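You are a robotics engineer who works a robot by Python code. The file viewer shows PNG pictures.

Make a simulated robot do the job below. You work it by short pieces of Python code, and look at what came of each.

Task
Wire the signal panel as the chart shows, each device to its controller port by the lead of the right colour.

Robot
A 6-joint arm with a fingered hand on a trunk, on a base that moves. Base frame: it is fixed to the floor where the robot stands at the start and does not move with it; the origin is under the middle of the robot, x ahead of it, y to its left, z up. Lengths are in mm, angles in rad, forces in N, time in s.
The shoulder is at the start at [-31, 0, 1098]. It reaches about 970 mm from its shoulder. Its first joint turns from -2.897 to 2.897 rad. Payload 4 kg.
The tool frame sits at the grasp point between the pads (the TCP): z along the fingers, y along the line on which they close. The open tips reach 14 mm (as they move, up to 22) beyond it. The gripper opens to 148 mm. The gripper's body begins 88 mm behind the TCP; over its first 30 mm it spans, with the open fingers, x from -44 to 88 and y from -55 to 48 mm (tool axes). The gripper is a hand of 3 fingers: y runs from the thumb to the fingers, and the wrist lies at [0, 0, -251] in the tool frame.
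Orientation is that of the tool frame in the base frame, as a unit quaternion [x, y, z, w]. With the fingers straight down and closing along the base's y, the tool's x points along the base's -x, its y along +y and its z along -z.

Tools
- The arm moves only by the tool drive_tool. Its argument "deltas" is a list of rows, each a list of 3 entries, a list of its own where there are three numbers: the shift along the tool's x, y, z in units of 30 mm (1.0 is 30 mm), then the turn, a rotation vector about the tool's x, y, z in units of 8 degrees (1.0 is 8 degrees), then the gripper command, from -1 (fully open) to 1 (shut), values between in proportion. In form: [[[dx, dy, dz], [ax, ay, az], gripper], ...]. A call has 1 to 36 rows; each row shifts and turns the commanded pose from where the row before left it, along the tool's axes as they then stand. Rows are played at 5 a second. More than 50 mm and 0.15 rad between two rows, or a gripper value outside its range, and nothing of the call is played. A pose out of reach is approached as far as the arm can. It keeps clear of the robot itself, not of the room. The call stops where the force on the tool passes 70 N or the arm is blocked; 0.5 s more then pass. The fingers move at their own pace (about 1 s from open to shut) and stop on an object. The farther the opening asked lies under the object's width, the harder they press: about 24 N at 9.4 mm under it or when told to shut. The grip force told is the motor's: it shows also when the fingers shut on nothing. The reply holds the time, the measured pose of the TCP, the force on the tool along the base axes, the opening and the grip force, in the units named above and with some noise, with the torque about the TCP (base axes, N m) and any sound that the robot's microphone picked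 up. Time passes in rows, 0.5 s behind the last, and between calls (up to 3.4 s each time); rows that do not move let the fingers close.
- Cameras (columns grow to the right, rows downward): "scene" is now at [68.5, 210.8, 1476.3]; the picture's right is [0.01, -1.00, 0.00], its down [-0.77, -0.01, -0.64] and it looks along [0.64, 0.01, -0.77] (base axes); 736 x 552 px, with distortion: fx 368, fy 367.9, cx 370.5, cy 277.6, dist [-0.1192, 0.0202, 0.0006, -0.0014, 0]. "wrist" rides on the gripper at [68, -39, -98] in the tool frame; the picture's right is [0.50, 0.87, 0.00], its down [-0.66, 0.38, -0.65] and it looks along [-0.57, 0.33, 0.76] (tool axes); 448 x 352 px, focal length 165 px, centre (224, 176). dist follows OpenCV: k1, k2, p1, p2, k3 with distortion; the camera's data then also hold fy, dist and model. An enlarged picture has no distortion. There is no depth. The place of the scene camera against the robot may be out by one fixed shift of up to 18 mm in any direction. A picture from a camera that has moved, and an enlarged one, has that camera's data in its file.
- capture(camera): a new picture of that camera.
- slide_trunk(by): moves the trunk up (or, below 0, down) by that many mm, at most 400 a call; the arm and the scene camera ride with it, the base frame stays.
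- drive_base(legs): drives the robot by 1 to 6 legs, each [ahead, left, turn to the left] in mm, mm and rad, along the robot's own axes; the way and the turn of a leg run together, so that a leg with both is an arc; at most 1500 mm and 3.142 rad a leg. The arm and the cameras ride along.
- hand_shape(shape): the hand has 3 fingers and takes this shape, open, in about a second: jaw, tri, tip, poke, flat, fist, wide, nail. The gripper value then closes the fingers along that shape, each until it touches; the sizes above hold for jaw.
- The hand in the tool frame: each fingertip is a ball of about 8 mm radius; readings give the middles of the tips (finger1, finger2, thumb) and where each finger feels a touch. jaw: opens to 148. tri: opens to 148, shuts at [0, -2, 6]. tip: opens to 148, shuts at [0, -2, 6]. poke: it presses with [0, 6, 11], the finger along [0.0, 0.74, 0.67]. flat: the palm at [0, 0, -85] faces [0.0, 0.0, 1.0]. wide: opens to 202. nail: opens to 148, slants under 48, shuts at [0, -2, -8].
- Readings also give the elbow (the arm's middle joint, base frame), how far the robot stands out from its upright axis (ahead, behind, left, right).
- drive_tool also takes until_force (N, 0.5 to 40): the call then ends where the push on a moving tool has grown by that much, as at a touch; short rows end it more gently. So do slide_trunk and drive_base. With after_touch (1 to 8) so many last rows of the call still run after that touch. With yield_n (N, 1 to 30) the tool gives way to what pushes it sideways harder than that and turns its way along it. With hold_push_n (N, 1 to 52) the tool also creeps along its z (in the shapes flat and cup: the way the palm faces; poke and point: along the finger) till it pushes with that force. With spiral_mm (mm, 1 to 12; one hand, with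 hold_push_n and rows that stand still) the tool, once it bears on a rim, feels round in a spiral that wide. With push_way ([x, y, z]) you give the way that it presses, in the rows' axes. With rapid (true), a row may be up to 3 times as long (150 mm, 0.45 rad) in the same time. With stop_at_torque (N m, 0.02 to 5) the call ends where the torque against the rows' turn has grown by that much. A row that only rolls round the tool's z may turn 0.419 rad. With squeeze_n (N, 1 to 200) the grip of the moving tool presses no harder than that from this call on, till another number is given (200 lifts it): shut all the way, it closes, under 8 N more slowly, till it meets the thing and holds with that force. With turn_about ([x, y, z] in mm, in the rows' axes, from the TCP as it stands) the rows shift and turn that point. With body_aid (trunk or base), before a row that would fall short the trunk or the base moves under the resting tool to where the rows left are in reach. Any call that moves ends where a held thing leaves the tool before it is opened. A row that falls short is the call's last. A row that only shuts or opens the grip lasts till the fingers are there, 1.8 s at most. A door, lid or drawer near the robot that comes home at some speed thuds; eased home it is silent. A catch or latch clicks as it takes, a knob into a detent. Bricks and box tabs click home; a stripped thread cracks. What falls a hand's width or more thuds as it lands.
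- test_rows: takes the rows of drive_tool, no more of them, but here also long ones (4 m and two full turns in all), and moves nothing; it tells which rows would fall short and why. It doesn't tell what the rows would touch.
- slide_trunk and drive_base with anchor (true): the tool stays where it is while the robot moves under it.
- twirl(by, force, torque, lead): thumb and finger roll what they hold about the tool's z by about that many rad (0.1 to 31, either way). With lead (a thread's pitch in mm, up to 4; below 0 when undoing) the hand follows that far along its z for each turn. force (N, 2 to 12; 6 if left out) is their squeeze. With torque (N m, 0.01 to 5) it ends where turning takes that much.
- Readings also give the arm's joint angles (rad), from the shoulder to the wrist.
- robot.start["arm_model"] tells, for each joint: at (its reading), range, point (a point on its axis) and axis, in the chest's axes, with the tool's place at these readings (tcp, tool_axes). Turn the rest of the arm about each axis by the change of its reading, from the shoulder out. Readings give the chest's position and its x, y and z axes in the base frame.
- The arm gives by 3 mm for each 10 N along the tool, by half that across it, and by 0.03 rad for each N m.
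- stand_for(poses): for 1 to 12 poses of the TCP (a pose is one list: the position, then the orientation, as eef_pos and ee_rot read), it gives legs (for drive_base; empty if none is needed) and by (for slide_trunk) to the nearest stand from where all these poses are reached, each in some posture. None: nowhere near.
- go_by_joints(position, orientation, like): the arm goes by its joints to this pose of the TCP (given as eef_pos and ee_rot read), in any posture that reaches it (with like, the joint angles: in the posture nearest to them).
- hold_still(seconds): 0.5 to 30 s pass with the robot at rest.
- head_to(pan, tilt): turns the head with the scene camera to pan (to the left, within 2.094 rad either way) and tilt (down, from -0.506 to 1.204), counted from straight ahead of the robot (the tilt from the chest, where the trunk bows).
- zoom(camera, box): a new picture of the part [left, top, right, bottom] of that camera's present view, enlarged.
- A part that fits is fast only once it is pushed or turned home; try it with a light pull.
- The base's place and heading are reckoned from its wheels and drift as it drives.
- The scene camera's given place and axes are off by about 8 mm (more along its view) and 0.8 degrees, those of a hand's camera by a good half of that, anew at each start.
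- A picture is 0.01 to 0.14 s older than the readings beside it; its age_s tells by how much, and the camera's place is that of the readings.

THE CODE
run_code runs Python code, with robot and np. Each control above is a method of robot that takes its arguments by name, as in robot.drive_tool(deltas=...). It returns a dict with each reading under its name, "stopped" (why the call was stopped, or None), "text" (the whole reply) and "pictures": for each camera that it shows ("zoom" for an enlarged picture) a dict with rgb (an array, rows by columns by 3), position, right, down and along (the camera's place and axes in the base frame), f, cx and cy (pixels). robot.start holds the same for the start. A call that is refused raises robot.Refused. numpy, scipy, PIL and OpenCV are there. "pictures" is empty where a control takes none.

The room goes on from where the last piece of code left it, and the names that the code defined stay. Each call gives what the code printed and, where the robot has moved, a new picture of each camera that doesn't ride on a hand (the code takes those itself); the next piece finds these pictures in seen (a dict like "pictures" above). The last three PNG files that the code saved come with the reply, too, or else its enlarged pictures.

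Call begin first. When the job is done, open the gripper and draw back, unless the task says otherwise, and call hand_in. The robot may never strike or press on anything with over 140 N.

Request:
begin()

```text
The code runs in /workdir/runs/start0.
clock: 0.0
eef_pos: [411.2, -170.9, 1205.1]
ee_rot: [0.0, 1.0, 0.0, 0.001]
wrist_force: [-0.3, -0.3, -0.3]
moment: [0.0, 0.02, -0.01]
grip_width: 148.2
grasp_force: 0.1
shape: jaw
fingertips: [[71.1, 41.3, 5.9], [-71.0, 41.3, 6.6], [-0.7, -82.1, 5.8]]
joint angles: [0.421, 0.099, 0.0, 1.426, 0.063, 1.475, -1.993]
elbow: [95.5, -29.3, 1451.2]
trunk travel left (down, up): [-250.0, 67.0]
robot x, y, heading: [-3.1, 0.0, -0.001]
stands out: [495.0, 293.0, 334.0, 262.0]
chest position: [-60.8, 0.9, 1102.4]
chest axes: [[0.988, 0.0, -0.1541], [0.0, 1.0, 0.0], [0.1541, 0.0, 0.988]]
head pan, tilt: [0.009, 0.88]
at 0 s; pictures: scene
```

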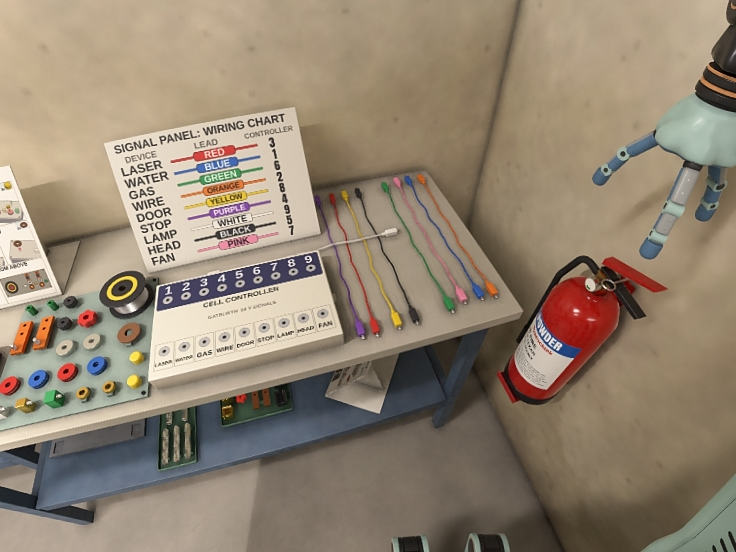

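```python
print(robot.start.keys())
print(robot.start['arm_model'])
p=robot.start['pictures']['scene']
print({k:v for k,v in p.items() if k!='rgb'})
z1=robot.zoom(camera='scene',box=[95,100,335,280])
z2=robot.zoom(camera='scene',box=[135,235,355,400])
z3=robot.zoom(camera='scene',box=[290,165,530,345])
print(z3['text'])
print({k:v for k,v in z3['pictures']['zoom'].items() if k!='rgb'}, z3['pictures']['zoom']['rgb'].shape)
```

```text
dict_keys(['stopped', 'text', 'clock', 'eef_pos', 'ee_rot', 'wrist_force', 'moment', 'grip_width', 'grasp_force', 'shape', 'fingertips', 'joint angles', 'elbow', 'trunk travel left (down, up)', 'robot x, y, heading', 'stands out', 'chest position', 'chest axes', 'head pan, tilt', 'pictures', 'arm_model'])
{'at': [0.4215, 0.10036, 0.0, 1.42576, 0.06336, 1.47428, -1.99386], 'range': [[-2.86234, 2.86234], [-1.46608, 2.05949], [0.0, 0.0], [0.03491, 2.56563], [-2.86234, 2.86234], [-2.00713, 2.00713], [-3.00197, 3.00197]], 'point': [[30.0, 0.0, -167.5], [30.0, 0.0, 0.0], [40.3, -4.6, 111.8], [98.7, -30.8, 368.7], [198.0, -75.3, 411.6], [412.2, -171.3, 422.1], [423.0, -171.3, 353.0]], 'axis': [[0.0, 0.0, -1.0], [0.409, 0.9125, 0.0], [0.0, 0.0, 0.0], [0.409, 0.9125, 0.0], [0.9116, -0.4086, 0.0447], [0.4057, 0.9118, 0.0632], [0.1541, -0.0001, -0.9881]], 'slides': [False, False, False, False, False, False, False], 'tcp': [450.9, -171.4, 174.4], 'tool_axes': [[-0.9881, 0.0, -0.1541], [0.0, 1.0, -0.0001], [0.1541, -0.0001, -0.9881]]}
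{'position': array([  68.5,  210.8, 1476.3]), 'right': array([ 0.0084, -1.    ,  0.    ]), 'down': array([-0.7709, -0.0065, -0.637 ]), 'along': array([ 0.6369,  0.0054, -0.7709]), 'f': 368.0, 'cx': 370.5, 'cy': 277.6, 'fy': 367.9, 'dist': array([-0.1192,  0.0202,  0.0006, -0.0014,  0.    ]), 'model': 'radial', 'age_s': 0.023}
2.96 times; it has an f, cx and cy of its own
{'position': array([  68.5,  210.8, 1476.3]), 'right': array([ 0.0084, -1.    ,  0.    ]), 'down': array([-0.7709, -0.0065, -0.637 ]), 'along': array([ 0.6369,  0.0054, -0.7709]), 'f': 1087.5, 'cx': 244.1, 'cy': 345.4, 'age_s': 0.023} (550, 736, 3)
at 0 s; pictures: 002_zoom.png, 003_zoom.png, 004_zoom.png
```

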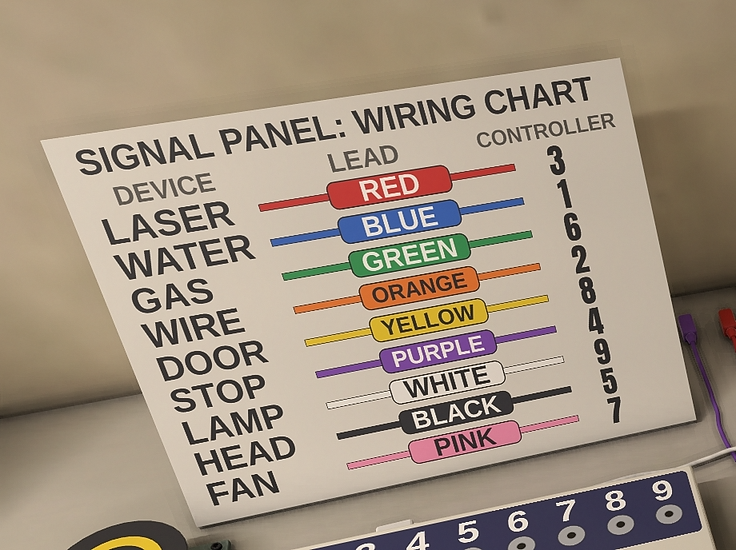

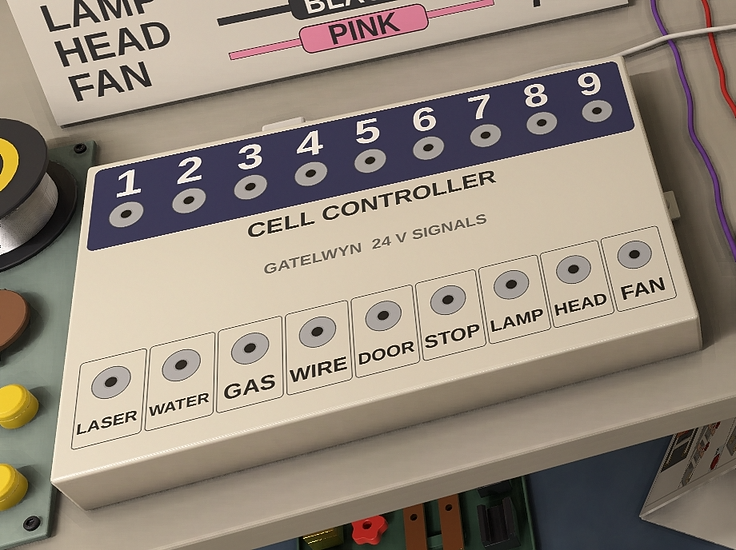

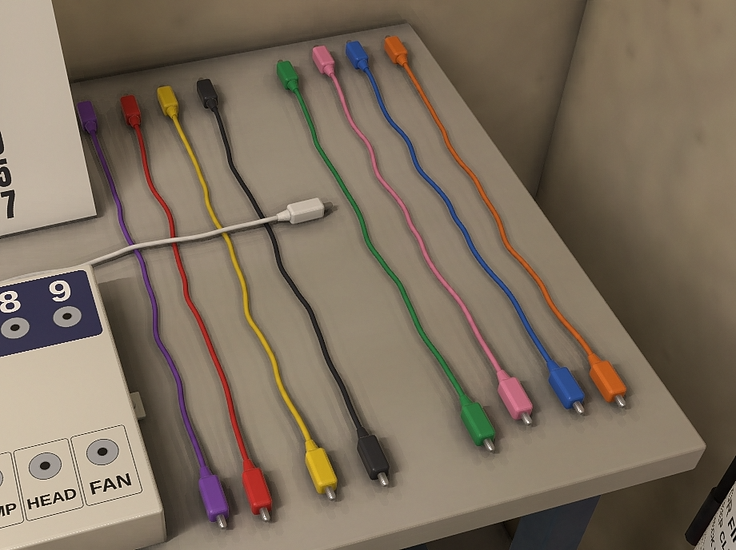

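```python
from PIL import Image
import cv2
def save(p,name):
    Image.fromarray(np.asarray(p['rgb']).astype(np.uint8)).save(name)
S0=robot.start['pictures']['scene']
Z_panel0=z2['pictures']['zoom']; Z_leads0=z3['pictures']['zoom']
a=robot.zoom(camera='scene',box=[340,270,460,360])
b=robot.zoom(camera='scene',box=[180,225,340,345])
w=robot.capture(camera='wrist')
print(w['text'])
print({k:v for k,v in w['pictures']['wrist'].items() if k!='rgb'})
save(a['pictures']['zoom'],'a.png');save(b['pictures']['zoom'],'b.png');save(w['pictures']['wrist'],'c.png')
```

```text
taken
{'position': array([ 345.1, -211.6, 1304.2]), 'right': array([-0.4997,  0.8662,  0.002 ]), 'down': array([0.6561, 0.3769, 0.6539]), 'along': array([ 0.5656,  0.3281, -0.7566]), 'f': 164.7, 'cx': 224.0, 'cy': 176.0, 'age_s': 0.042}
at 0 s; pictures: a.png, b.png, c.png
```

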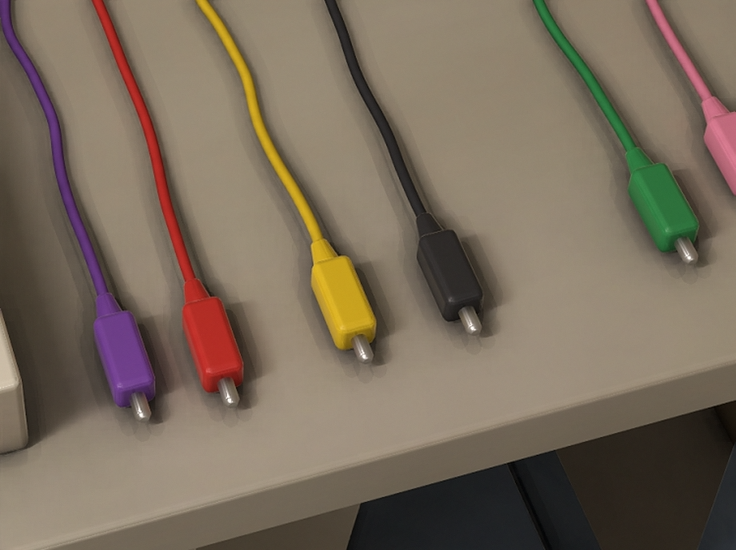

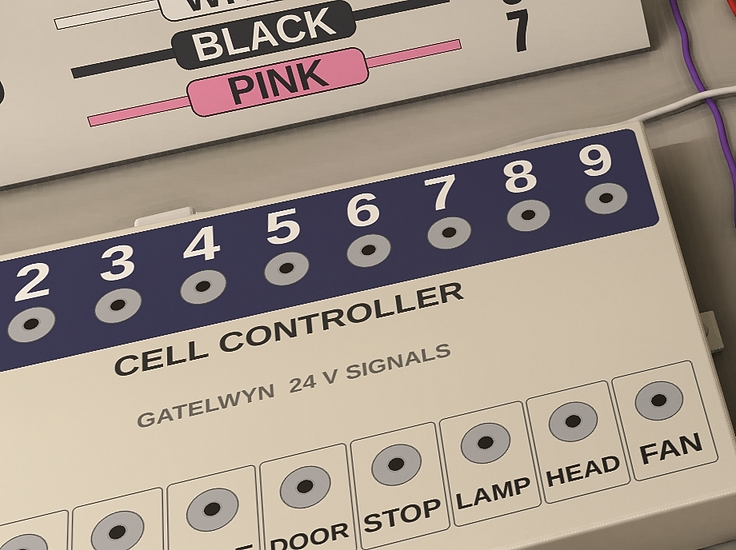

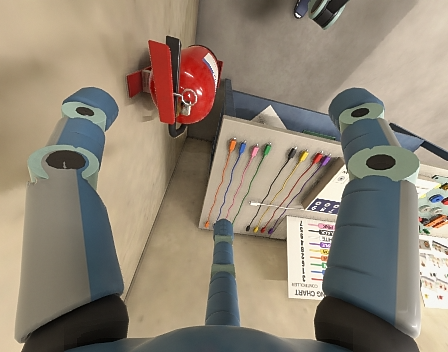

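```python
from scipy.spatial.transform import Rotation as Rot
np.set_printoptions(precision=1,suppress=True,linewidth=160)
def camR(p):
    R=np.array([p['right'],p['down'],p['along']],float).T
    u,s,vt=np.linalg.svd(R); return u@vt
def ray(p,u,v):
    if 'dist' in p and p['dist'] is not None:
        K=np.array([[p['f'],0,p['cx']],[0,p.get('fy',p['f']),p['cy']],[0,0,1.]])
        x,y=cv2.undistortPointsIter(np.array([[[u,v]]],float),K,np.array(p['dist'],float),None,None,(3,50,1e-9))[0,0]
    else: x,y=(u-p['cx'])/p['f'],(v-p['cy'])/p['f']
    d=camR(p)@np.array([x,y,1.]); return np.array(p['position'],float),d/np.linalg.norm(d)
def proj(p,X):
    X=np.atleast_2d(np.array(X,float)); c=(X-np.array(p['position']))@camR(p)
    if 'dist' in p and p['dist'] is not None:
        K=np.array([[p['f'],0,p['cx']],[0,p.get('fy',p['f']),p['cy']],[0,0,1.]])
        return cv2.projectPoints(c,np.zeros(3),np.zeros(3),K,np.array(p['dist'],float))[0][:,0]
    return np.c_[c[:,0]/c[:,2]*p['f']+p['cx'],c[:,1]/c[:,2]*p['f']+p['cy']]
def onz(p,u,v,z):
    o,d=ray(p,u,v); return o+d*(z-o[2])/d[2]
def tri(rays):
    A=np.zeros((3,3));b=np.zeros(3)
    for o,d in rays:
        M=np.eye(3)-np.outer(d,d);A+=M;b+=M@o
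    X=np.linalg.solve(A,b)
    return X,[round(float(np.linalg.norm(np.cross(X-o,d))),1) for o,d in rays]
wz=robot.zoom(camera='wrist',box=[190,110,370,260])['pictures']['zoom']
save(wz,'a.png')
print(wz['rgb'].shape)
```

```text
(352, 448, 3)
at 0 s; pictures: a.png
```

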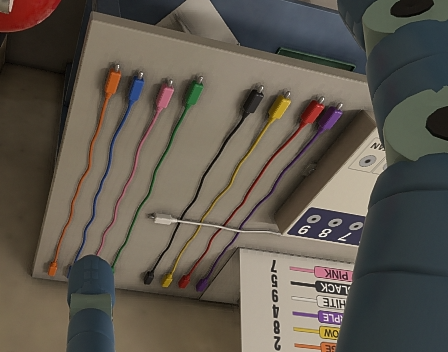

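```python
pairs={'orange_n':((608,381),(112,81)),'green_n':((478,424),(194,92)),'purple_n':((213,497),(329,119)),'black_n':((373,457),(253,102)),
'white':((306,210),(164,219)),'black_f':((207,94),(150,277)),'s9':((66,316),(314,219)),'fan':((102,451),(367,161)),'corner':((706,446),(93,12)),'cornerfar':((409,24),(32,276))}
for k,(a,b) in pairs.items():
    print(k,*tri([ray(Z_leads0,*a),ray(wz,*b)]))
```

```text
orange_n [563.3 -54.  839.6] [0.5, 0.5]
green_n [517.8  49.3 847.9] [0.7, 0.7]
purple_n [451.4 235.4 858.9] [2.5, 2.5]
black_n [486.7 126.4 853.4] [1.7, 1.7]
white [739.7 165.6 853.8] [7.6, 7.6]
black_f [902.1 252.6 852.1] [10.9, 10.9]
s9 [584.  343.7 894. ] [6.4, 6.4]
fan [463.6 306.4 895.2] [3.1, 3.1]
corner [ 504.7 -118.1  829.8] [6.8, 6.8]
cornerfar [1048.1   48.2  832.3] [12.6, 12.6]
at 0 s; pictures: none, as the robot has not moved
```

```python
robot.head_to(pan=-0.75,tilt=0.55)
for sh in ['jaw','tri','tip','nail']:
    r=robot.hand_shape(shape=sh)
    print(sh)
    for g in [0.0,0.4,0.6,0.7,0.8,0.9,1.0]:
        r=robot.drive_tool(deltas=[[[0,0,0],[0,0,0],g]]*2)
        print(g,r['grip_width'],r['fingertips'],r['grasp_force'])
print(r['text'])
print(r['pictures'].keys())
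```

```text
jaw
0.0 73.5 [[37.8, 22.0, 6.5], [-37.6, 21.6, 6.1], [0.5, -45.4, 5.9]] 0.0
0.4 44.6 [[24.6, 15.3, 5.6], [-24.4, 15.5, 5.1], [-0.4, -30.5, 5.8]] 0.1
0.6 30.8 [[19.0, 10.7, 4.6], [-18.5, 12.3, 4.7], [-0.5, -21.9, 4.6]] 0.1
0.7 22.2 [[16.0, 9.2, 6.6], [-15.5, 9.0, 6.1], [0.1, -18.8, 5.6]] 0.0
0.8 14.7 [[11.6, 7.0, 4.5], [-12.2, 7.1, 5.4], [0.2, -14.5, 5.0]] 0.0
0.9 8.3 [[6.2, 2.9, 2.4], [-6.4, 2.9, 3.3], [0.8, -8.2, 4.2]] 0.0
1.0 0.0 [[5.0, 4.3, 6.1], [-4.8, 3.9, 6.1], [0.4, -5.3, 6.0]] 24.2
tri
0.0 73.9 [[38.8, 21.9, 6.3], [-39.3, 22.0, 6.0], [0.6, -44.9, 6.2]] 0.0
0.4 40.6 [[20.6, 11.3, 5.0], [-21.8, 12.2, 3.5], [0.5, -27.5, 4.7]] 0.0
0.6 29.4 [[19.1, 11.5, 6.2], [-19.2, 11.0, 6.0], [0.3, -23.6, 5.9]] 0.1
0.7 22.8 [[15.8, 8.5, 5.5], [-16.0, 10.0, 4.7], [-0.6, -19.2, 5.7]] 0.0
0.8 15.1 [[12.1, 6.7, 5.1], [-12.6, 6.9, 5.4], [0.1, -14.2, 4.8]] 0.1
0.9 7.5 [[9.7, 5.7, 6.2], [-10.5, 5.3, 6.1], [0.5, -11.5, 5.6]] 0.1
1.0 0.0 [[4.9, 3.8, 5.7], [-4.6, 4.0, 5.7], [0.2, -4.6, 6.2]] 24.1
tip
0.0 74.5 [[38.4, 21.8, 6.5], [-38.9, 22.5, 6.4], [-0.2, -45.1, 6.1]] 0.1
0.4 43.3 [[24.1, 14.9, 6.4], [-24.9, 14.7, 6.0], [0.0, -29.7, 5.9]] 0.1
0.6 28.8 [[14.4, 8.1, 2.4], [-13.6, 8.2, 2.9], [-0.3, -17.1, 4.1]] 0.1
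0.7 22.1 [[13.5, 8.0, 5.6], [-14.1, 7.8, 5.2], [0.0, -18.3, 4.9]] 0.0
0.8 14.3 [[13.2, 6.8, 5.4], [-13.5, 7.1, 6.4], [0.2, -14.6, 5.2]] 0.0
0.9 9.2 [[6.3, 3.0, 2.3], [-6.7, 3.4, 1.9], [0.3, -9.2, 4.5]] 0.1
1.0 0.0 [[5.2, 3.3, 5.2], [-4.9, 2.5, 5.6], [0.5, -5.7, 4.6]] 23.3
nail
0.0 71.9 [[38.2, 21.8, 5.5], [-38.5, 21.9, 6.2], [-0.3, -45.3, 6.1]] 0.1
0.4 47.3 [[25.6, 15.6, -8.0], [-26.7, 15.1, -8.2], [-0.2, -31.4, -6.9]] 0.0
0.6 29.8 [[19.5, 11.1, -7.7], [-19.8, 10.2, -8.2], [0.3, -23.3, -8.1]] 0.0
0.7 22.3 [[15.8, 8.9, -9.4], [-15.8, 9.4, -9.2], [0.3, -18.9, -9.2]] 0.1
0.8 13.9 [[12.2, 6.6, -8.9], [-11.9, 7.1, -9.1], [-0.1, -15.2, -9.1]] 0.1
0.9 7.7 [[10.5, 4.3, -9.2], [-9.9, 5.1, -9.4], [-0.5, -12.3, -7.9]] 0.1
1.0 0.3 [[6.3, 2.9, -9.3], [-5.2, 2.3, -9.1], [-0.7, -6.0, -9.6]] 24.7
clock: 43.7
eef_pos: [411.3, -170.9, 1205.1]
ee_rot: [0.0, 1.0, 0.0, 0.001]
wrist_force: [-0.1, 0.8, -0.3]
mean force: [0.1, 0.17, -0.02]
moment: [-0.01, 0.01, 0.0]
grip_width: 0.3
grasp_force: 24.7
shape: nail
fingertips: [[6.3, 2.9, -9.3], [-5.2, 2.3, -9.1], [-0.7, -6.0, -9.6]]
joint angles: [0.421, 0.099, 0.0, 1.426, 0.063, 1.475, -1.993]
elbow: [95.5, -29.3, 1451.2]
joints allow a turn about the tool's z of: [4.887, -0.873]
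trunk travel left (down, up): [-250.0, 67.0]
robot x, y, heading: [-3.1, 0.0, -0.001]
stands out: [470.0, 293.0, 367.0, 260.0]
chest position: [-60.8, 0.9, 1102.4]
chest axes: [[0.988, 0.0, -0.1542], [0.0, 1.0, 0.0], [0.1542, 0.0, 0.988]]
head pan, tilt: [-0.752, 0.55]
dict_keys([])
at 44 s; pictures: scene
```

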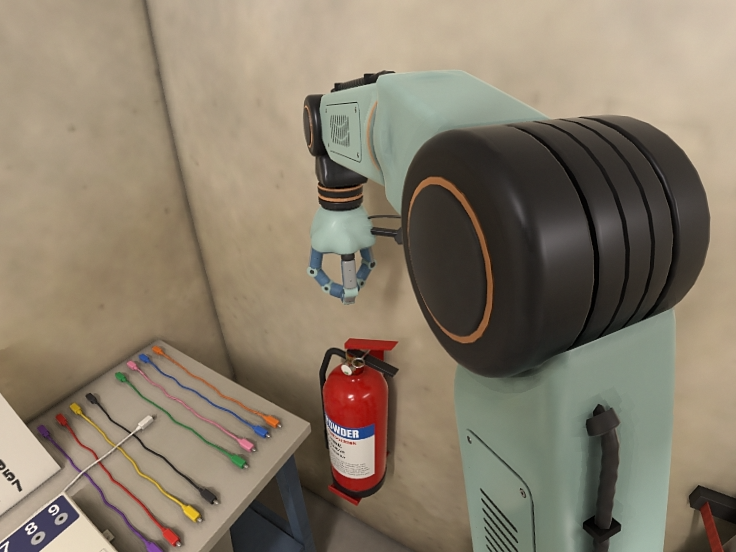

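```python
ims=[]
def handpic():
    z=robot.zoom(camera='scene',box=[280,195,410,315])['pictures']['zoom']
    w=robot.capture(camera='wrist')['pictures']['wrist']
    A=np.asarray(z['rgb']);B=np.asarray(w['rgb'])
    B=cv2.resize(B,(int(B.shape[1]*A.shape[0]/B.shape[0]),A.shape[0]))
    return np.hstack([A,B])
Image.fromarray(handpic()).save('a.png')
r=robot.drive_tool(deltas=[[[0,0,0],[0,0,0],0.7]]*6);print(r['grip_width'],r['fingertips'])
Image.fromarray(handpic()).save('b.png')
robot.hand_shape(shape='tip')
r=robot.drive_tool(deltas=[[[0,0,0],[0,0,0],0.7]]*10);print(r['grip_width'],r['fingertips'])
Image.fromarray(handpic()).save('c.png')
```

```text
21.7 [[15.2, 9.2, -8.1], [-17.5, 8.7, -7.6], [-0.9, -19.1, -7.9]]
22.0 [[18.1, 9.9, 6.4], [-16.6, 10.2, 6.3], [0.4, -18.5, 6.5]]
at 51 s; pictures: scene, a.png, b.png, c.png
```

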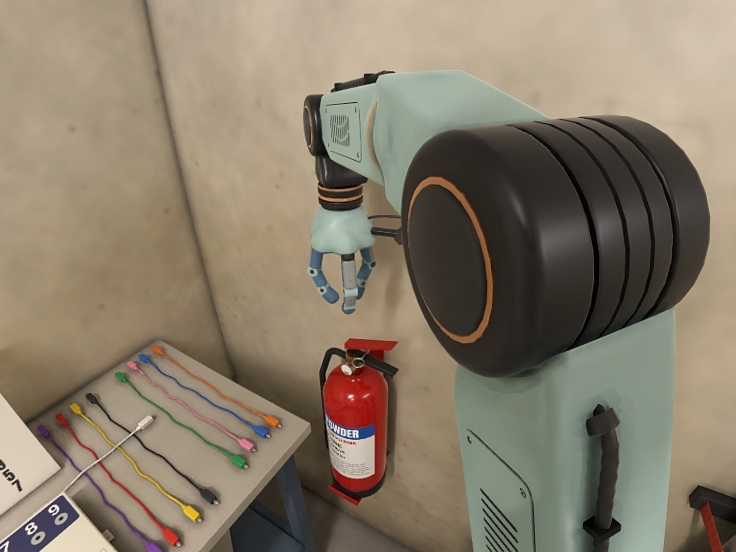

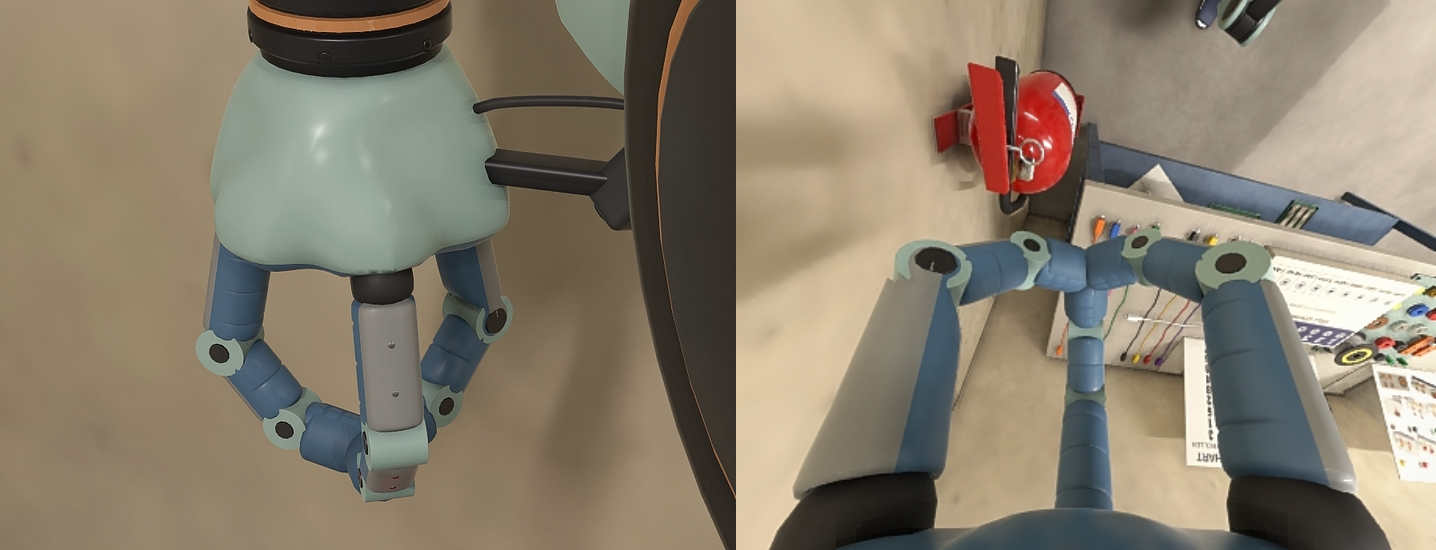

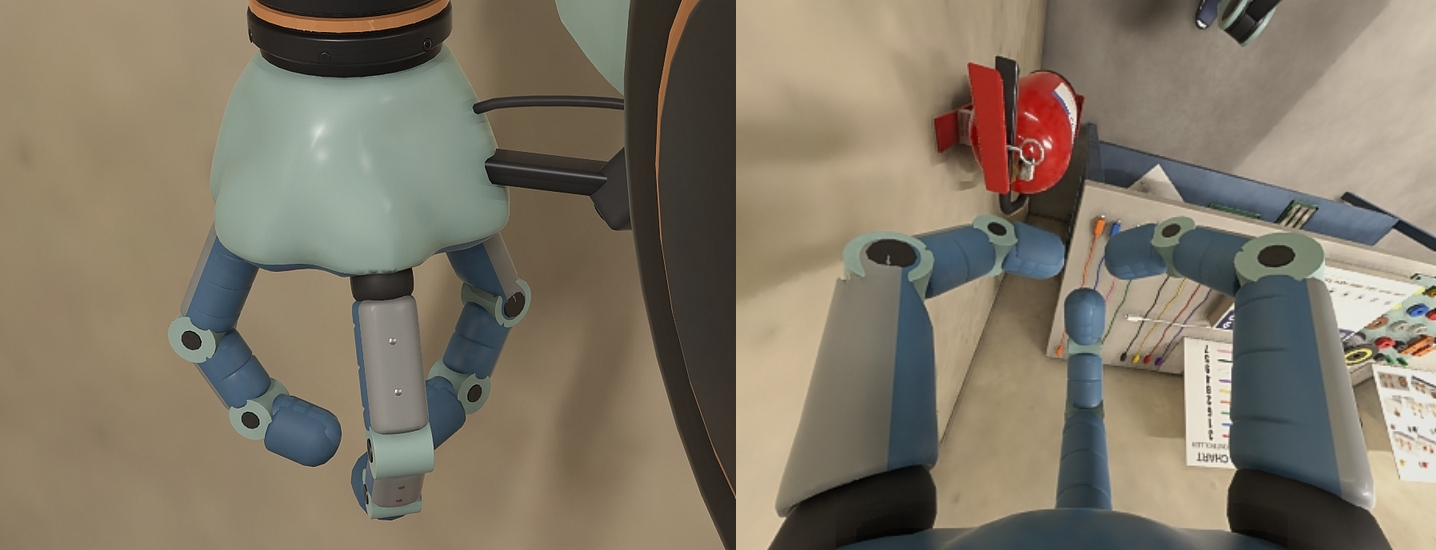

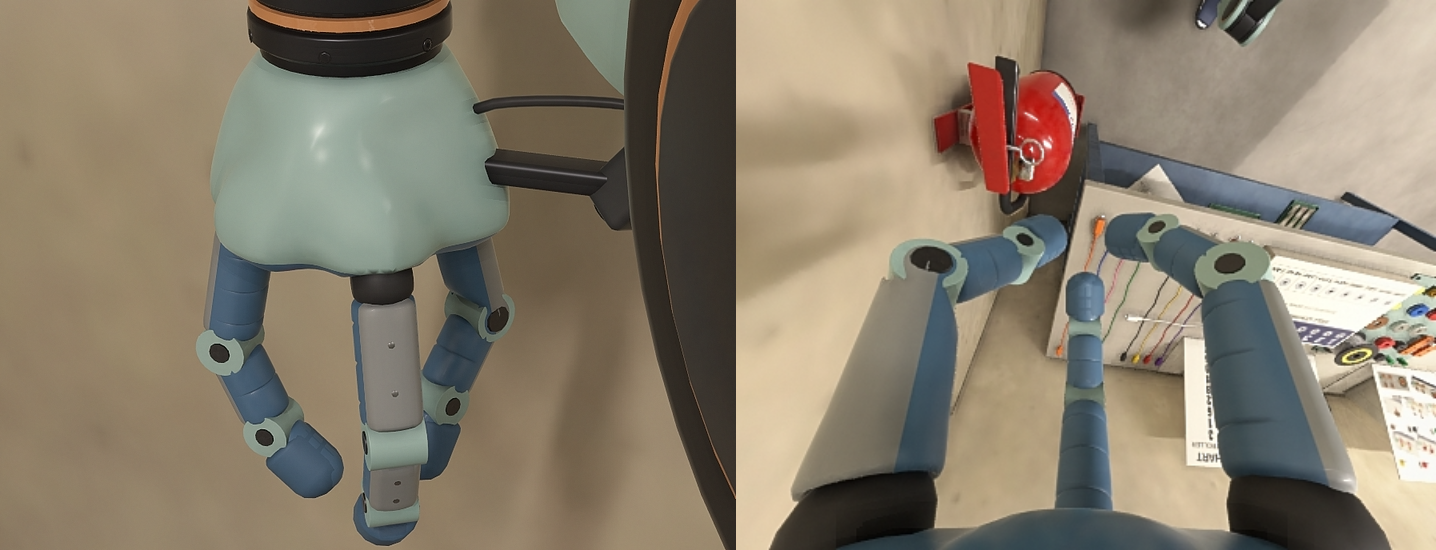

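```python
import time
ims=[]
for pan,tilt in [(1.3,1.0),(0.5,1.2),(0.7,0.7)]:
    robot.head_to(pan=pan,tilt=tilt)
    c=robot.capture(camera='scene')['pictures']['scene']; ims.append(c)
save(ims[0],'a.png');save(ims[1],'b.png')
```

```text
at 56 s; pictures: scene, a.png, b.png
```

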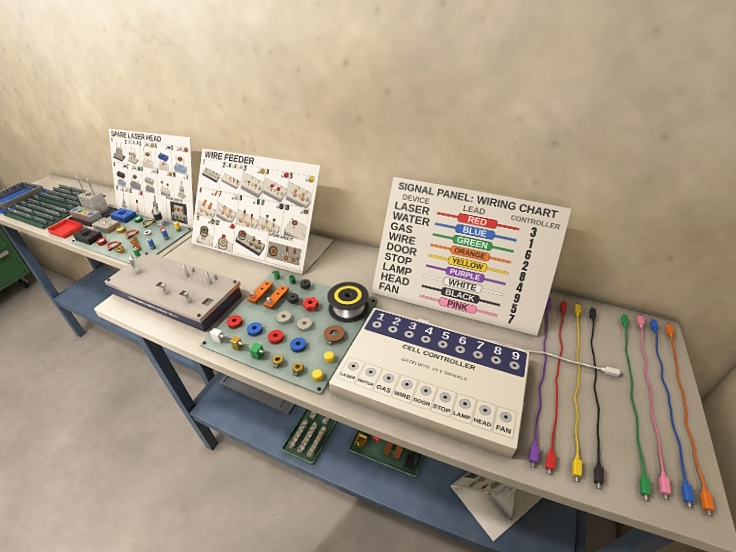

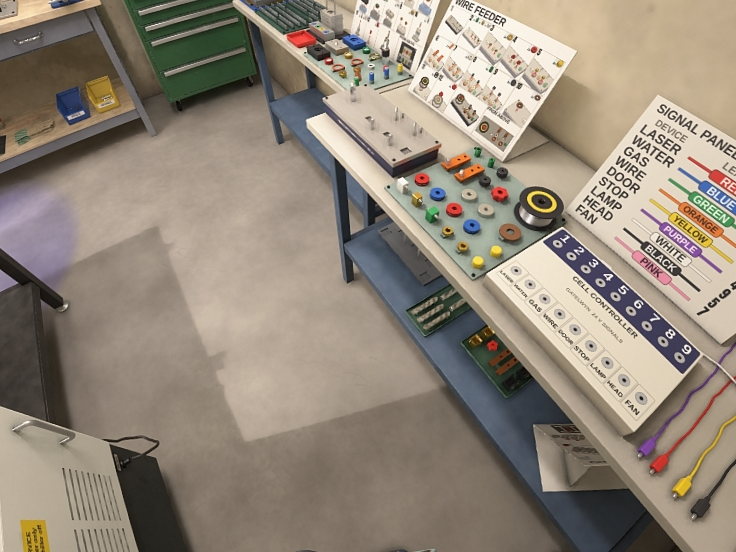

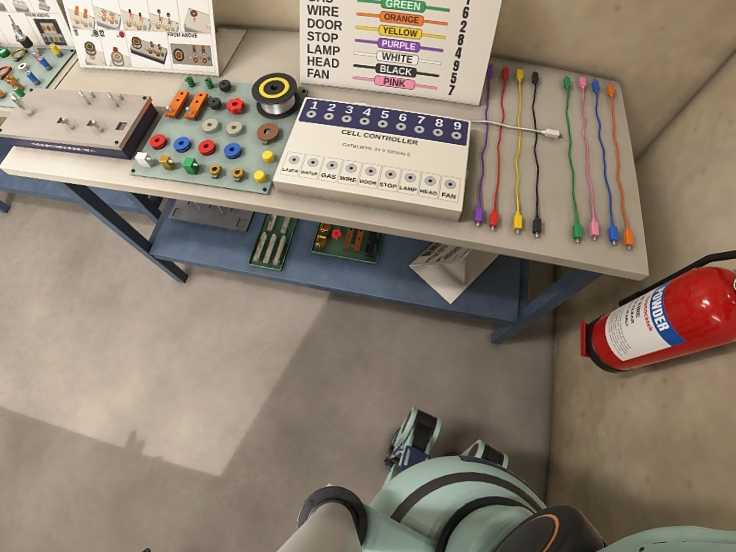

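```python
print(onz(ims[0],160,455,100),onz(ims[0],160,455,0),onz(ims[0],100,440,700),onz(ims[0],62,305,0))
print('table leg',onz(ims[1],497,342,0),onz(ims[1],185,282,0))
print('wall',onz(ims[1],548,480,0),onz(ims[1],553,370,0))
print('edge',onz(ims[1],648,273,840),onz(ims[1],2,165,840))
for z in (0,100,200,400): print(onz(ims[1],415,408,z))
robot.head_to(pan=-0.3,tilt=1.2)
zz=robot.zoom(camera='scene',box=[200,280,560,550])
```

```text
[-686.8  616.   100. ] [-736.8  639.8    0. ] [-516.   530.9  700. ] [-1250.9  1449.8     0. ]
table leg [529.2 -68.8   0. ] [ 127.7 1209.3    0. ]
wall [ 140.3 -445.5    0. ] [ 531.1 -317.6    0. ]
edge [ 506.8 -110.7  840. ] [  77.7 1256.2  840. ]
[146.5 112.4   0. ]
[138.6 121.4 100. ]
[130.7 130.3 200. ]
[114.9 148.1 400. ]
at 58 s; pictures: scene, 061_zoom.png
```

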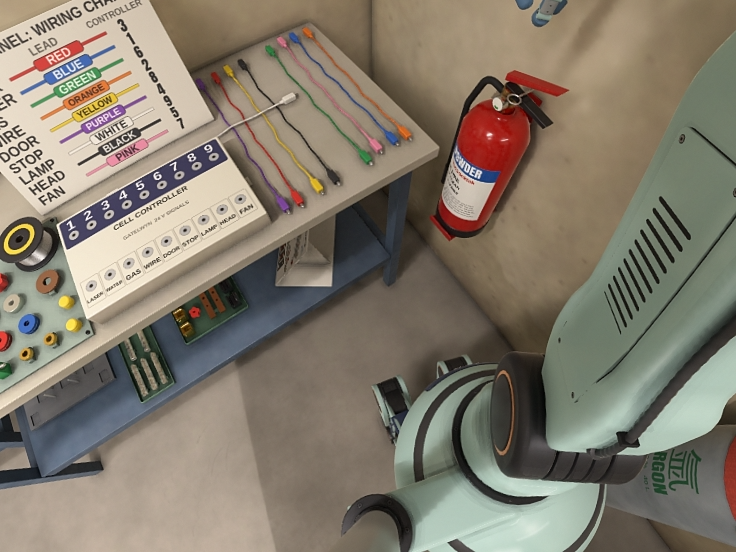

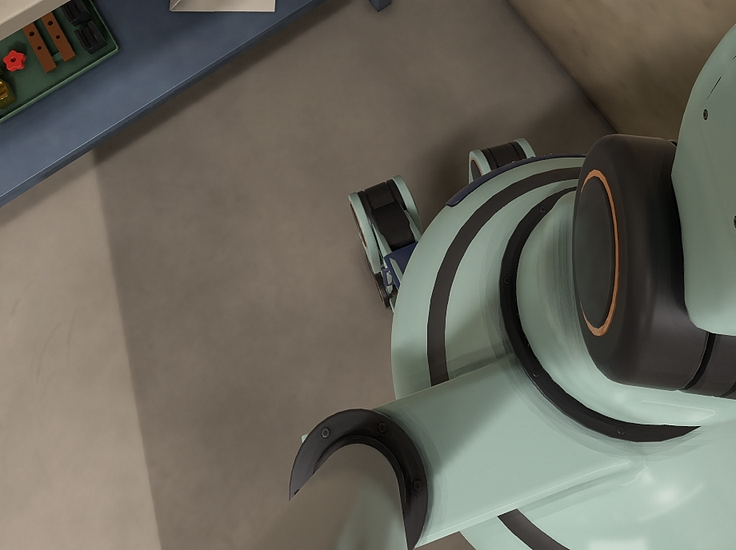

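```python
r=robot.drive_base(legs=[[37,160,0],[0,0,0.304]])
print(r['text'])
robot.head_to(pan=-0.25,tilt=0.95)
AM=robot.start['arm_model']
JI=[0,1,3,4,5,6]
def fk_chest(q):
    # q: 7 readings; returns tcp,R, joint points
    Rr=np.eye(3);t=np.zeros(3);pts=[];axs=[]
    for i in JI:
        a=np.array(AM['axis'][i]);a=a/np.linalg.norm(a);p=np.array(AM['point'][i])
        pts.append(Rr@p+t);axs.append(Rr@a)
        Ri=Rot.from_rotvec(a*(q[i]-AM['at'][i])).as_matrix()
        t=Rr@(p-Ri@p)+t;Rr=Rr@Ri
    return Rr@np.array(AM['tcp'])+t, Rr@np.array(AM['tool_axes']).T, np.array(pts),np.array(axs)
def chest(r):
    C=np.array(r['chest axes']).T;u,s,vt=np.linalg.svd(C)
    return np.array(r['chest position']),u@vt
c,C=chest(r);p,Rt,_,_=fk_chest(r['joint angles'])
print(c+C@p,r['eef_pos'],Rot.from_matrix(C@Rt).as_quat().round(3).tolist(),r['ee_rot'])
```

```text
clock: 61.0
eef_pos: [480.6, 121.3, 1205.5]
ee_rot: [-0.153, 0.988, 0.0, 0.0]
wrist_force: [-1.0, -0.1, 0.1]
moment: [0.01, 0.02, -0.04]
grip_width: 22.0
grasp_force: 0.1
shape: tip
fingertips: [[18.1, 9.9, 6.4], [-16.6, 10.2, 6.3], [0.4, -18.5, 6.5]]
joint angles: [0.421, 0.099, 0.0, 1.426, 0.063, 1.475, -1.993]
elbow: [135.2, 159.3, 1451.6]
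trunk travel left (down, up): [-250.0, 67.0]
robot x, y, heading: [36.6, 158.8, 0.305]
stands out: [469.0, 293.0, 345.0, 260.0]
chest position: [-20.1, 142.3, 1102.7]
chest axes: [[0.942, 0.2981, -0.1542], [-0.3017, 0.9534, -0.0001], [0.147, 0.0466, 0.988]]
head pan, tilt: [-0.3, 1.201]
[ 481.6  121.6 1206. ] [480.6, 121.3, 1205.5] [-0.153, 0.988, -0.0, 0.0] [-0.153, 0.988, 0.0, 0.0]
at 62 s; pictures: scene
```

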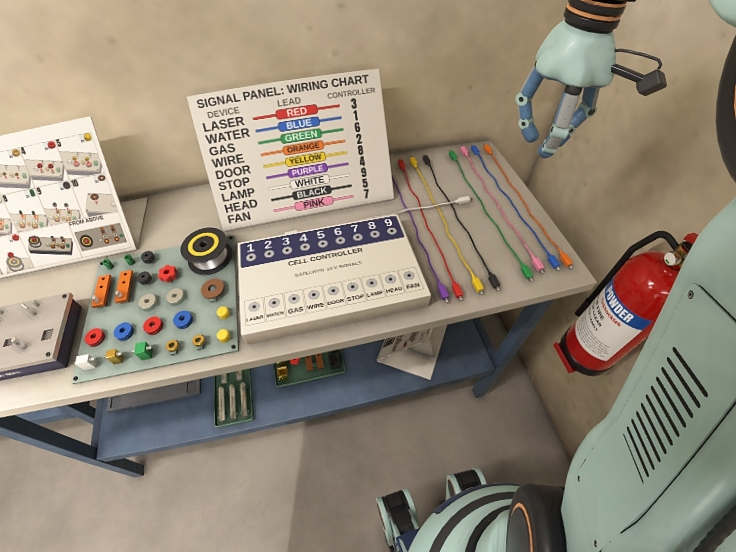

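```python
from scipy.spatial.transform import Slerp
ANG=0.304; O=np.array([507.,-111.,0.])
RT=Rot.from_euler('z',ANG).as_matrix()
def W(p): return O+RT@np.array(p,float)
def Tb(P): return (np.array(P,float)-O)@RT
ST={'r':r,'g':0.7}
def upd(r):
    ST['r']=r; return r
def cur():
    r=ST['r']; return np.array(r['eef_pos'],float),Rot.from_quat(r['ee_rot']).as_matrix()
def Rz(d): return Rot.from_euler('z',d,degrees=True).as_matrix()
def Rx(d): return Rot.from_euler('x',d,degrees=True).as_matrix()
def Ry(d): return Rot.from_euler('y',d,degrees=True).as_matrix()
RD=np.diag([-1.,1,-1])
def ori(az,lean):
    # thumb side (-y) points to azimuth az (deg, table frame; 0 = into the table, 90 = left) when lean=0.
    # lean>0: the wrist leans to the thumb side; lean<0: the wrist leans away from the thumb (thumb on top)
    return RT@Rz(az+90)@Rx(lean)@RD
def mkrows(p0,R0,way,g,smm=25,srad=0.12):
    rows=[]
    for p1,R1 in way:
        rv=Rot.from_matrix(R0.T@R1).as_rotvec()
        n=max(1,int(np.ceil(max(np.linalg.norm(p1-p0)/smm,np.linalg.norm(rv)/srad))))
        Rc=R0
        for i in range(n):
            rows.append([(Rc.T@(p1-p0)/n/30).tolist(),(rv/n/np.radians(8)).tolist(),float(g)])
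            Rc=Rc@Rot.from_rotvec(rv/n).as_matrix()
        p0,R0=p1,R1
    return rows
def brief(r):
    return f"t={r['clock']} T={Tb(r['eef_pos'])} F={RT.T@np.array(r['wrist_force'])} w={r['grip_width']} gf={r['grasp_force']} q={[round(x,2) for x in r['joint angles']]} stop={r['stopped']}"
def go(p=None,R=None,g=None,smm=25,srad=0.12,way=None,hold=0,quiet=False,**kw):
    p0,R0=cur()
    if way is None: way=[(p0 if p is None else np.array(p,float),R0 if R is None else R)]
    if g is None: g=ST['g']
    ST['g']=g
    rows=mkrows(p0,R0,way,g,smm,srad)+[[[0,0,0],[0,0,0],float(g)]]*hold
    for i in range(0,len(rows),36):
        r=upd(robot.drive_tool(deltas=rows[i:i+36],**kw))
        if r['stopped']: break
    p1,R1=cur()
    e=np.linalg.norm(p1-way[-1][0]);ea=np.degrees(Rot.from_matrix(R1.T@way[-1][1]).magnitude())
    if not quiet or r['stopped'] or e>3: print(brief(r),f'err={e:.1f}mm {ea:.1f}deg')
    return r
def test(p,R):
    p0,R0=cur(); return robot.test_rows(deltas=mkrows(p0,R0,[(np.array(p,float),R)],ST['g'],50,0.15)[:36])['text']
print(ori(-90,0).round(2).tolist(), cur()[1].round(2).tolist())
print(ori(0,-45)[:,2]@RT, ori(0,-45)[:,1]@RT)
print(test(W([60,520,1050]),ori(-90,0)))
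r=go(W([60,520,1050]),ori(-90,0),g=-1)
print(r['text']); print(r['pictures'].keys())
w=robot.capture(camera='wrist')['pictures']['wrist'];save(w,'a.png')
```

```text
[[-0.95, -0.3, 0.0], [-0.3, 0.95, 0.0], [0.0, 0.0, -1.0]] [[-0.95, -0.3, 0.0], [-0.3, 0.95, 0.0], [-0.0, 0.0, -1.0]]
[ 0.7 -0.  -0.7] [-0.7  0.  -0.7]
every row is in reach
fingertips at the last pose, as now bent (base frame): [[391.0, 408.0, 1044.0], [423.0, 418.0, 1044.0], [415.0, 385.0, 1044.0]]
t=65.4 T=[  61.3  520.3 1050. ] F=[-1.3  0.3  0. ] w=148.1 gf=0.0 q=[-0.28, 0.18, 0.0, 1.77, -0.05, 1.05, -1.27] stop=None err=1.3mm 0.2deg
clock: 65.4
eef_pos: [409.7, 403.8, 1050.0]
ee_rot: [-0.153, 0.988, 0.0, 0.0]
wrist_force: [-1.3, -0.1, 0.0]
moment: [0.01, 0.01, 0.01]
grip_width: 148.1
grasp_force: 0.0
shape: tip
fingertips: [[70.8, 41.0, 6.7], [-70.7, 41.3, 6.3], [-0.2, -82.4, 5.5]]
joint angles: [-0.276, 0.178, 0.0, 1.766, -0.051, 1.051, -1.274]
elbow: [147.0, 223.6, 1440.1]
joints allow a turn about the tool's z of: [4.189, -1.745]
trunk travel left (down, up): [-250.0, 67.0]
robot x, y, heading: [36.6, 158.8, 0.305]
stands out: [512.0, 293.0, 349.0, 260.0]
chest position: [-20.1, 142.2, 1102.7]
chest axes: [[0.9419, 0.2984, -0.1542], [-0.302, 0.9533, 0.0001], [0.147, 0.0465, 0.988]]
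head pan, tilt: [-0.251, 0.948]
dict_keys([])
at 65 s; pictures: scene, a.png
```

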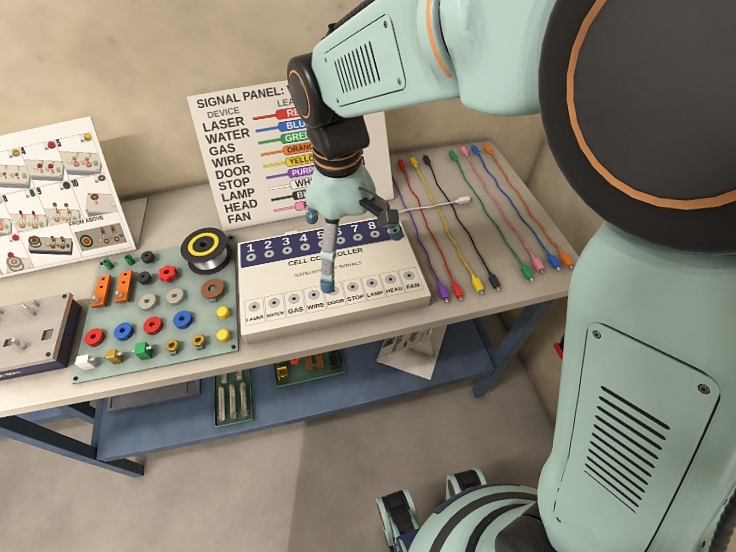

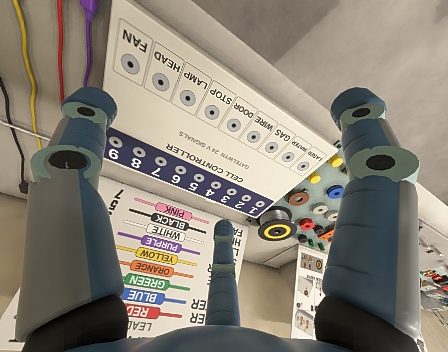

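```python
px=[(126,214),(189,200),(250,186),(311,173),(370,160),(428,147),(485,135),(541,123),(597,111),(111,382),(181,365),(250,348),(317,332),(383,315),(447,300),(511,284),(573,269),(634,254)]
SN=[str(i) for i in range(1,10)]+'LASER WATER GAS WIRE DOOR STOP LAMP HEAD FAN'.split()
w0=w
for zz in (885,890,895):
    P=np.array([onz(Z_panel0,*a,zz) for a in px]); print(zz,Tb(P[[0,8,9,17]]).tolist())
for i,a in {17:(132,64),16:(161,82),9:(291,158),8:(114,154),0:(255,208)}.items():
    X,e=tri([ray(Z_panel0,*px[i]),ray(w0,*a)]);print(SN[i],Tb(X),e)
def grab(cam,box=None):
    r=robot.capture(camera=cam) if box is None else robot.zoom(camera=cam,box=[float(b) for b in box])
    p=dict(r['pictures'][cam if box is None else 'zoom']);p['cam']=cam
    p['tcp'],p['Rt']=cur(); p['head']=ST['r'].get('robot x, y, heading')
    return p
r=robot.zoom(camera='wrist',box=[100,40,212,128]);print(r.keys(),r['text'],{k:v for k,v in r['pictures']['zoom'].items() if k!='rgb'})
r=robot.capture(camera='wrist');print(r.keys(),{k:v for k,v in r['pictures']['wrist'].items() if k!='rgb'})
r=robot.capture(camera='wrist');print(r.keys(),{k:v for k,v in r['pictures']['wrist'].items() if k!='rgb'})
for i in range(3):
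    r=upd(robot.hold_still(seconds=0.5));print(r['clock'],r['eef_pos'],r['ee_rot'],r['joint angles'])
```

```text
885 [[209.71480515455053, 711.6168306252193, 885.0], [208.19150669501093, 410.1758927823004, 885.0], [87.31672331475713, 713.1001008460553, 885.0], [86.39003798654592, 410.82210328210454, 885.0]]
890 [[205.21809607546246, 709.3057180701355, 890.0], [203.70767854319786, 410.4137480763872, 890.0], [83.85500562616275, 710.7764458402626, 890.0], [82.93615629768281, 411.05449425605093, 890.0]]
895 [[200.72138699637432, 706.9946055150517, 895.0], [199.22385039138467, 410.65160337047405, 895.0], [80.39328793756842, 708.4527908344699, 895.0], [79.48227460881958, 411.2868852299974, 895.0]]
FAN [ 63.5 407.8 927.2] [7.1, 7.1]
HEAD [ 66.4 441.4 922.7] [8.3, 8.3]
LASER [109.6 725.7 839.4] [9.8, 9.8]
9 [148.4 415.9 970.6] [12.8, 12.8]
1 [243.  722.6 867.2] [12.9, 12.9]
dict_keys(['stopped', 'text', '4.00 times; it has an f, cx and cy of its own', 'pictures']) 4.00 times; it has an f, cx and cy of its own {'position': array([ 359. ,  344. , 1148.2]), 'right': array([-0.7,  0.7, -0. ]), 'down': array([0.5, 0.6, 0.7]), 'along': array([ 0.4,  0.5, -0.8]), 'f': 658.7, 'cx': 496.0, 'cy': 544.0, 'age_s': 0.02}
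dict_keys(['stopped', 'text', 'taken', 'pictures']) {'position': array([ 359. ,  344. , 1148.2]), 'right': array([-0.7,  0.7, -0. ]), 'down': array([0.5, 0.6, 0.7]), 'along': array([ 0.4,  0.5, -0.8]), 'f': 164.7, 'cx': 224.0, 'cy': 176.0, 'age_s': 0.02}
dict_keys(['stopped', 'text', 'taken', 'pictures']) {'position': array([ 359. ,  344. , 1148.2]), 'right': array([-0.7,  0.7, -0. ]), 'down': array([0.5, 0.6, 0.7]), 'along': array([ 0.4,  0.5, -0.8]), 'f': 164.7, 'cx': 224.0, 'cy': 176.0, 'age_s': 0.02}
65.9 [409.7, 403.6, 1050.2] [-0.153, 0.988, 0.0, 0.0] [-0.274, 0.176, 0.0, 1.768, -0.049, 1.049, -1.276]
66.4 [409.7, 403.7, 1050.3] [-0.153, 0.988, 0.0, 0.0] [-0.274, 0.176, 0.0, 1.768, -0.049, 1.049, -1.276]
66.9 [409.7, 403.7, 1050.3] [-0.153, 0.988, 0.0, 0.0] [-0.274, 0.176, 0.0, 1.768, -0.049, 1.049, -1.276]
at 67 s; pictures: scene, 070_zoom.png
```

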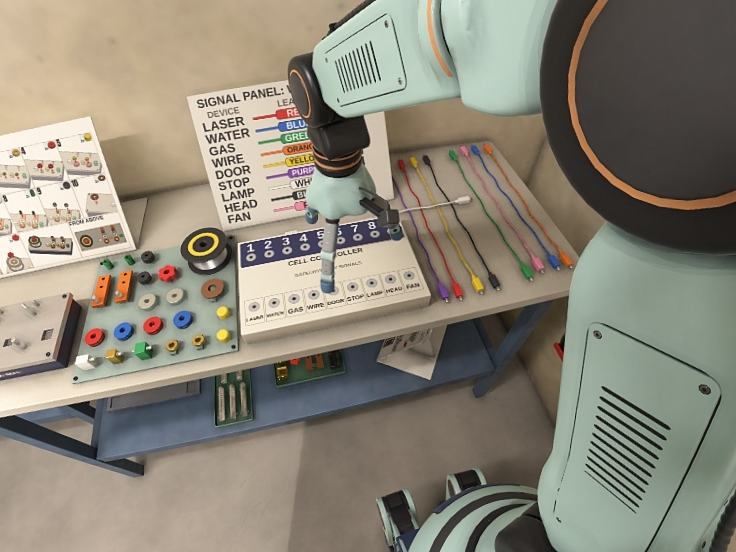

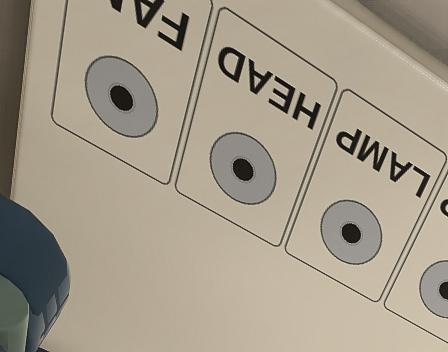

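```python
man={17:(132,64),16:(161,82),9:(291,158),8:(114,154),0:(255,208)}
for zz in (880,890,900): print(zz,[Tb(onz(w0,*a,zz)).round(1).tolist() for a in man.values()])
def rect(p,C,half,s=6,ex=None,ey=None):
    # top view patch centred on C (base frame); picture up = table +u, picture right = table -v
    if ex is None: ex=-RT[:,1]; ey=-RT[:,0]
    hx,hy=(half,half) if np.isscalar(half) else half
    gx=np.arange(-int(hx*s),int(hx*s)+1)/s; gy=np.arange(-int(hy*s),int(hy*s)+1)/s
    X=np.array(C)[None,None]+gx[None,:,None]*ex+gy[:,None,None]*ey
    uv=proj(p,X.reshape(-1,3)).reshape(len(gy),len(gx),2).astype(np.float32)
    return cv2.remap(np.asarray(p['rgb']),uv[...,0]-0.5,uv[...,1]-0.5,cv2.INTER_LINEAR),X
wz=grab('wrist',[100,40,212,128])
C=onz(wz,243,169,890)
im,_=rect(wz,C,(50,25),8)
Image.fromarray(im).save('a.png')
```

```text
880 [[84.3, 385.5, 880.0], [85.9, 425.7, 880.0], [88.3, 684.1, 880.0], [253.1, 382.4, 880.0], [248.6, 717.6, 880.0]]
890 [[80.9, 388.9, 890.0], [82.5, 427.7, 890.0], [84.8, 676.4, 890.0], [243.5, 386.0, 890.0], [239.2, 708.7, 890.0]]
900 [[77.6, 392.4, 900.0], [79.1, 429.6, 900.0], [81.3, 668.8, 900.0], [233.9, 389.6, 900.0], [229.7, 699.8, 900.0]]
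at 67 s; pictures: a.png
```

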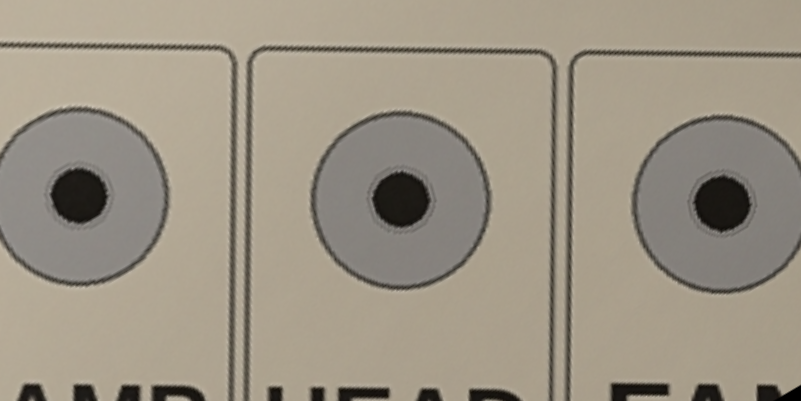

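```python
def templ(s,rr=10.0,rh=3.2):
    n=int((rr+1.5)*s);y,x=np.mgrid[-n:n+1,-n:n+1]/s;d=np.hypot(x,y)
    t=np.where(d<rh,0.1,0.6).astype(np.float32);m=(d<rr-1.5).astype(np.float32)
    return cv2.GaussianBlur(t,(0,0),0.3*s),m,n
def find_socket(p,X,search=8,s=5):
    h,w_=np.asarray(p['rgb']).shape[:2]
    if ((X-p['position'])@camR(p))[2]<20: return None
    uv=proj(p,X)[0]
    if not(8<uv[0]<w_-8 and 8<uv[1]<h-8): return None
    t,m,n=templ(s)
    im,XX=rect(p,X,11.5+search,s)
    g=cv2.cvtColor(im,cv2.COLOR_RGB2GRAY).astype(np.float32)
    k=int(7*s);t=t[n-k:n+k+1,n-k:n+k+1]
    res=cv2.matchTemplate(g,t,cv2.TM_CCOEFF_NORMED)
    j,i=np.unravel_index(np.argmax(res),res.shape);sc=res[j,i]
    if j in(0,res.shape[0]-1) or i in (0,res.shape[1]-1): return None
    di=0.5*(res[j,i-1]-res[j,i+1])/(res[j,i-1]-2*sc+res[j,i+1]);dj=0.5*(res[j-1,i]-res[j+1,i])/(res[j-1,i]-2*sc+res[j+1,i])
    Y=XX[j+k,i+k]+(di*(-RT[:,1])+dj*(-RT[:,0]))/s
    return proj(p,Y)[0],float(sc),Y
def tiles(cam,Xs,zoomf=3):
    p=grab(cam);h,w_=np.asarray(p['rgb']).shape[:2]
    uv=proj(p,Xs);ok=(uv[:,0]>0)&(uv[:,0]<w_)&(uv[:,1]>0)&(uv[:,1]<h)
    todo=list(np.where(ok)[0]);out=[]
    bw,bh=w_/zoomf,h/zoomf
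    while todo:
        best=None
        for i in todo:
            for ox in (-.3,0,.3):
                for oy in (-.3,0,.3):
                    l=np.clip(uv[i,0]+ox*bw-bw/2,0,w_-bw);t=np.clip(uv[i,1]+oy*bh-bh/2,0,h-bh)
                    ins=[j for j in todo if j==i or(l+.12*bw<uv[j,0]<l+.88*bw and t+.12*bh<uv[j,1]<t+.88*bh)]
                    if best is None or len(ins)>len(best[0]): best=(ins,l,t)
        ins,l,t=best
        out.append(grab(cam,[round(l),round(t),round(l+bw),round(t+bh)]));todo=[j for j in todo if j not in ins]
    return p,out
im,_=rect(w0,W([130,550,912]),(200,120),2.5);Image.fromarray(im).save('a.png')
```

```text
at 67 s; pictures: a.png
```

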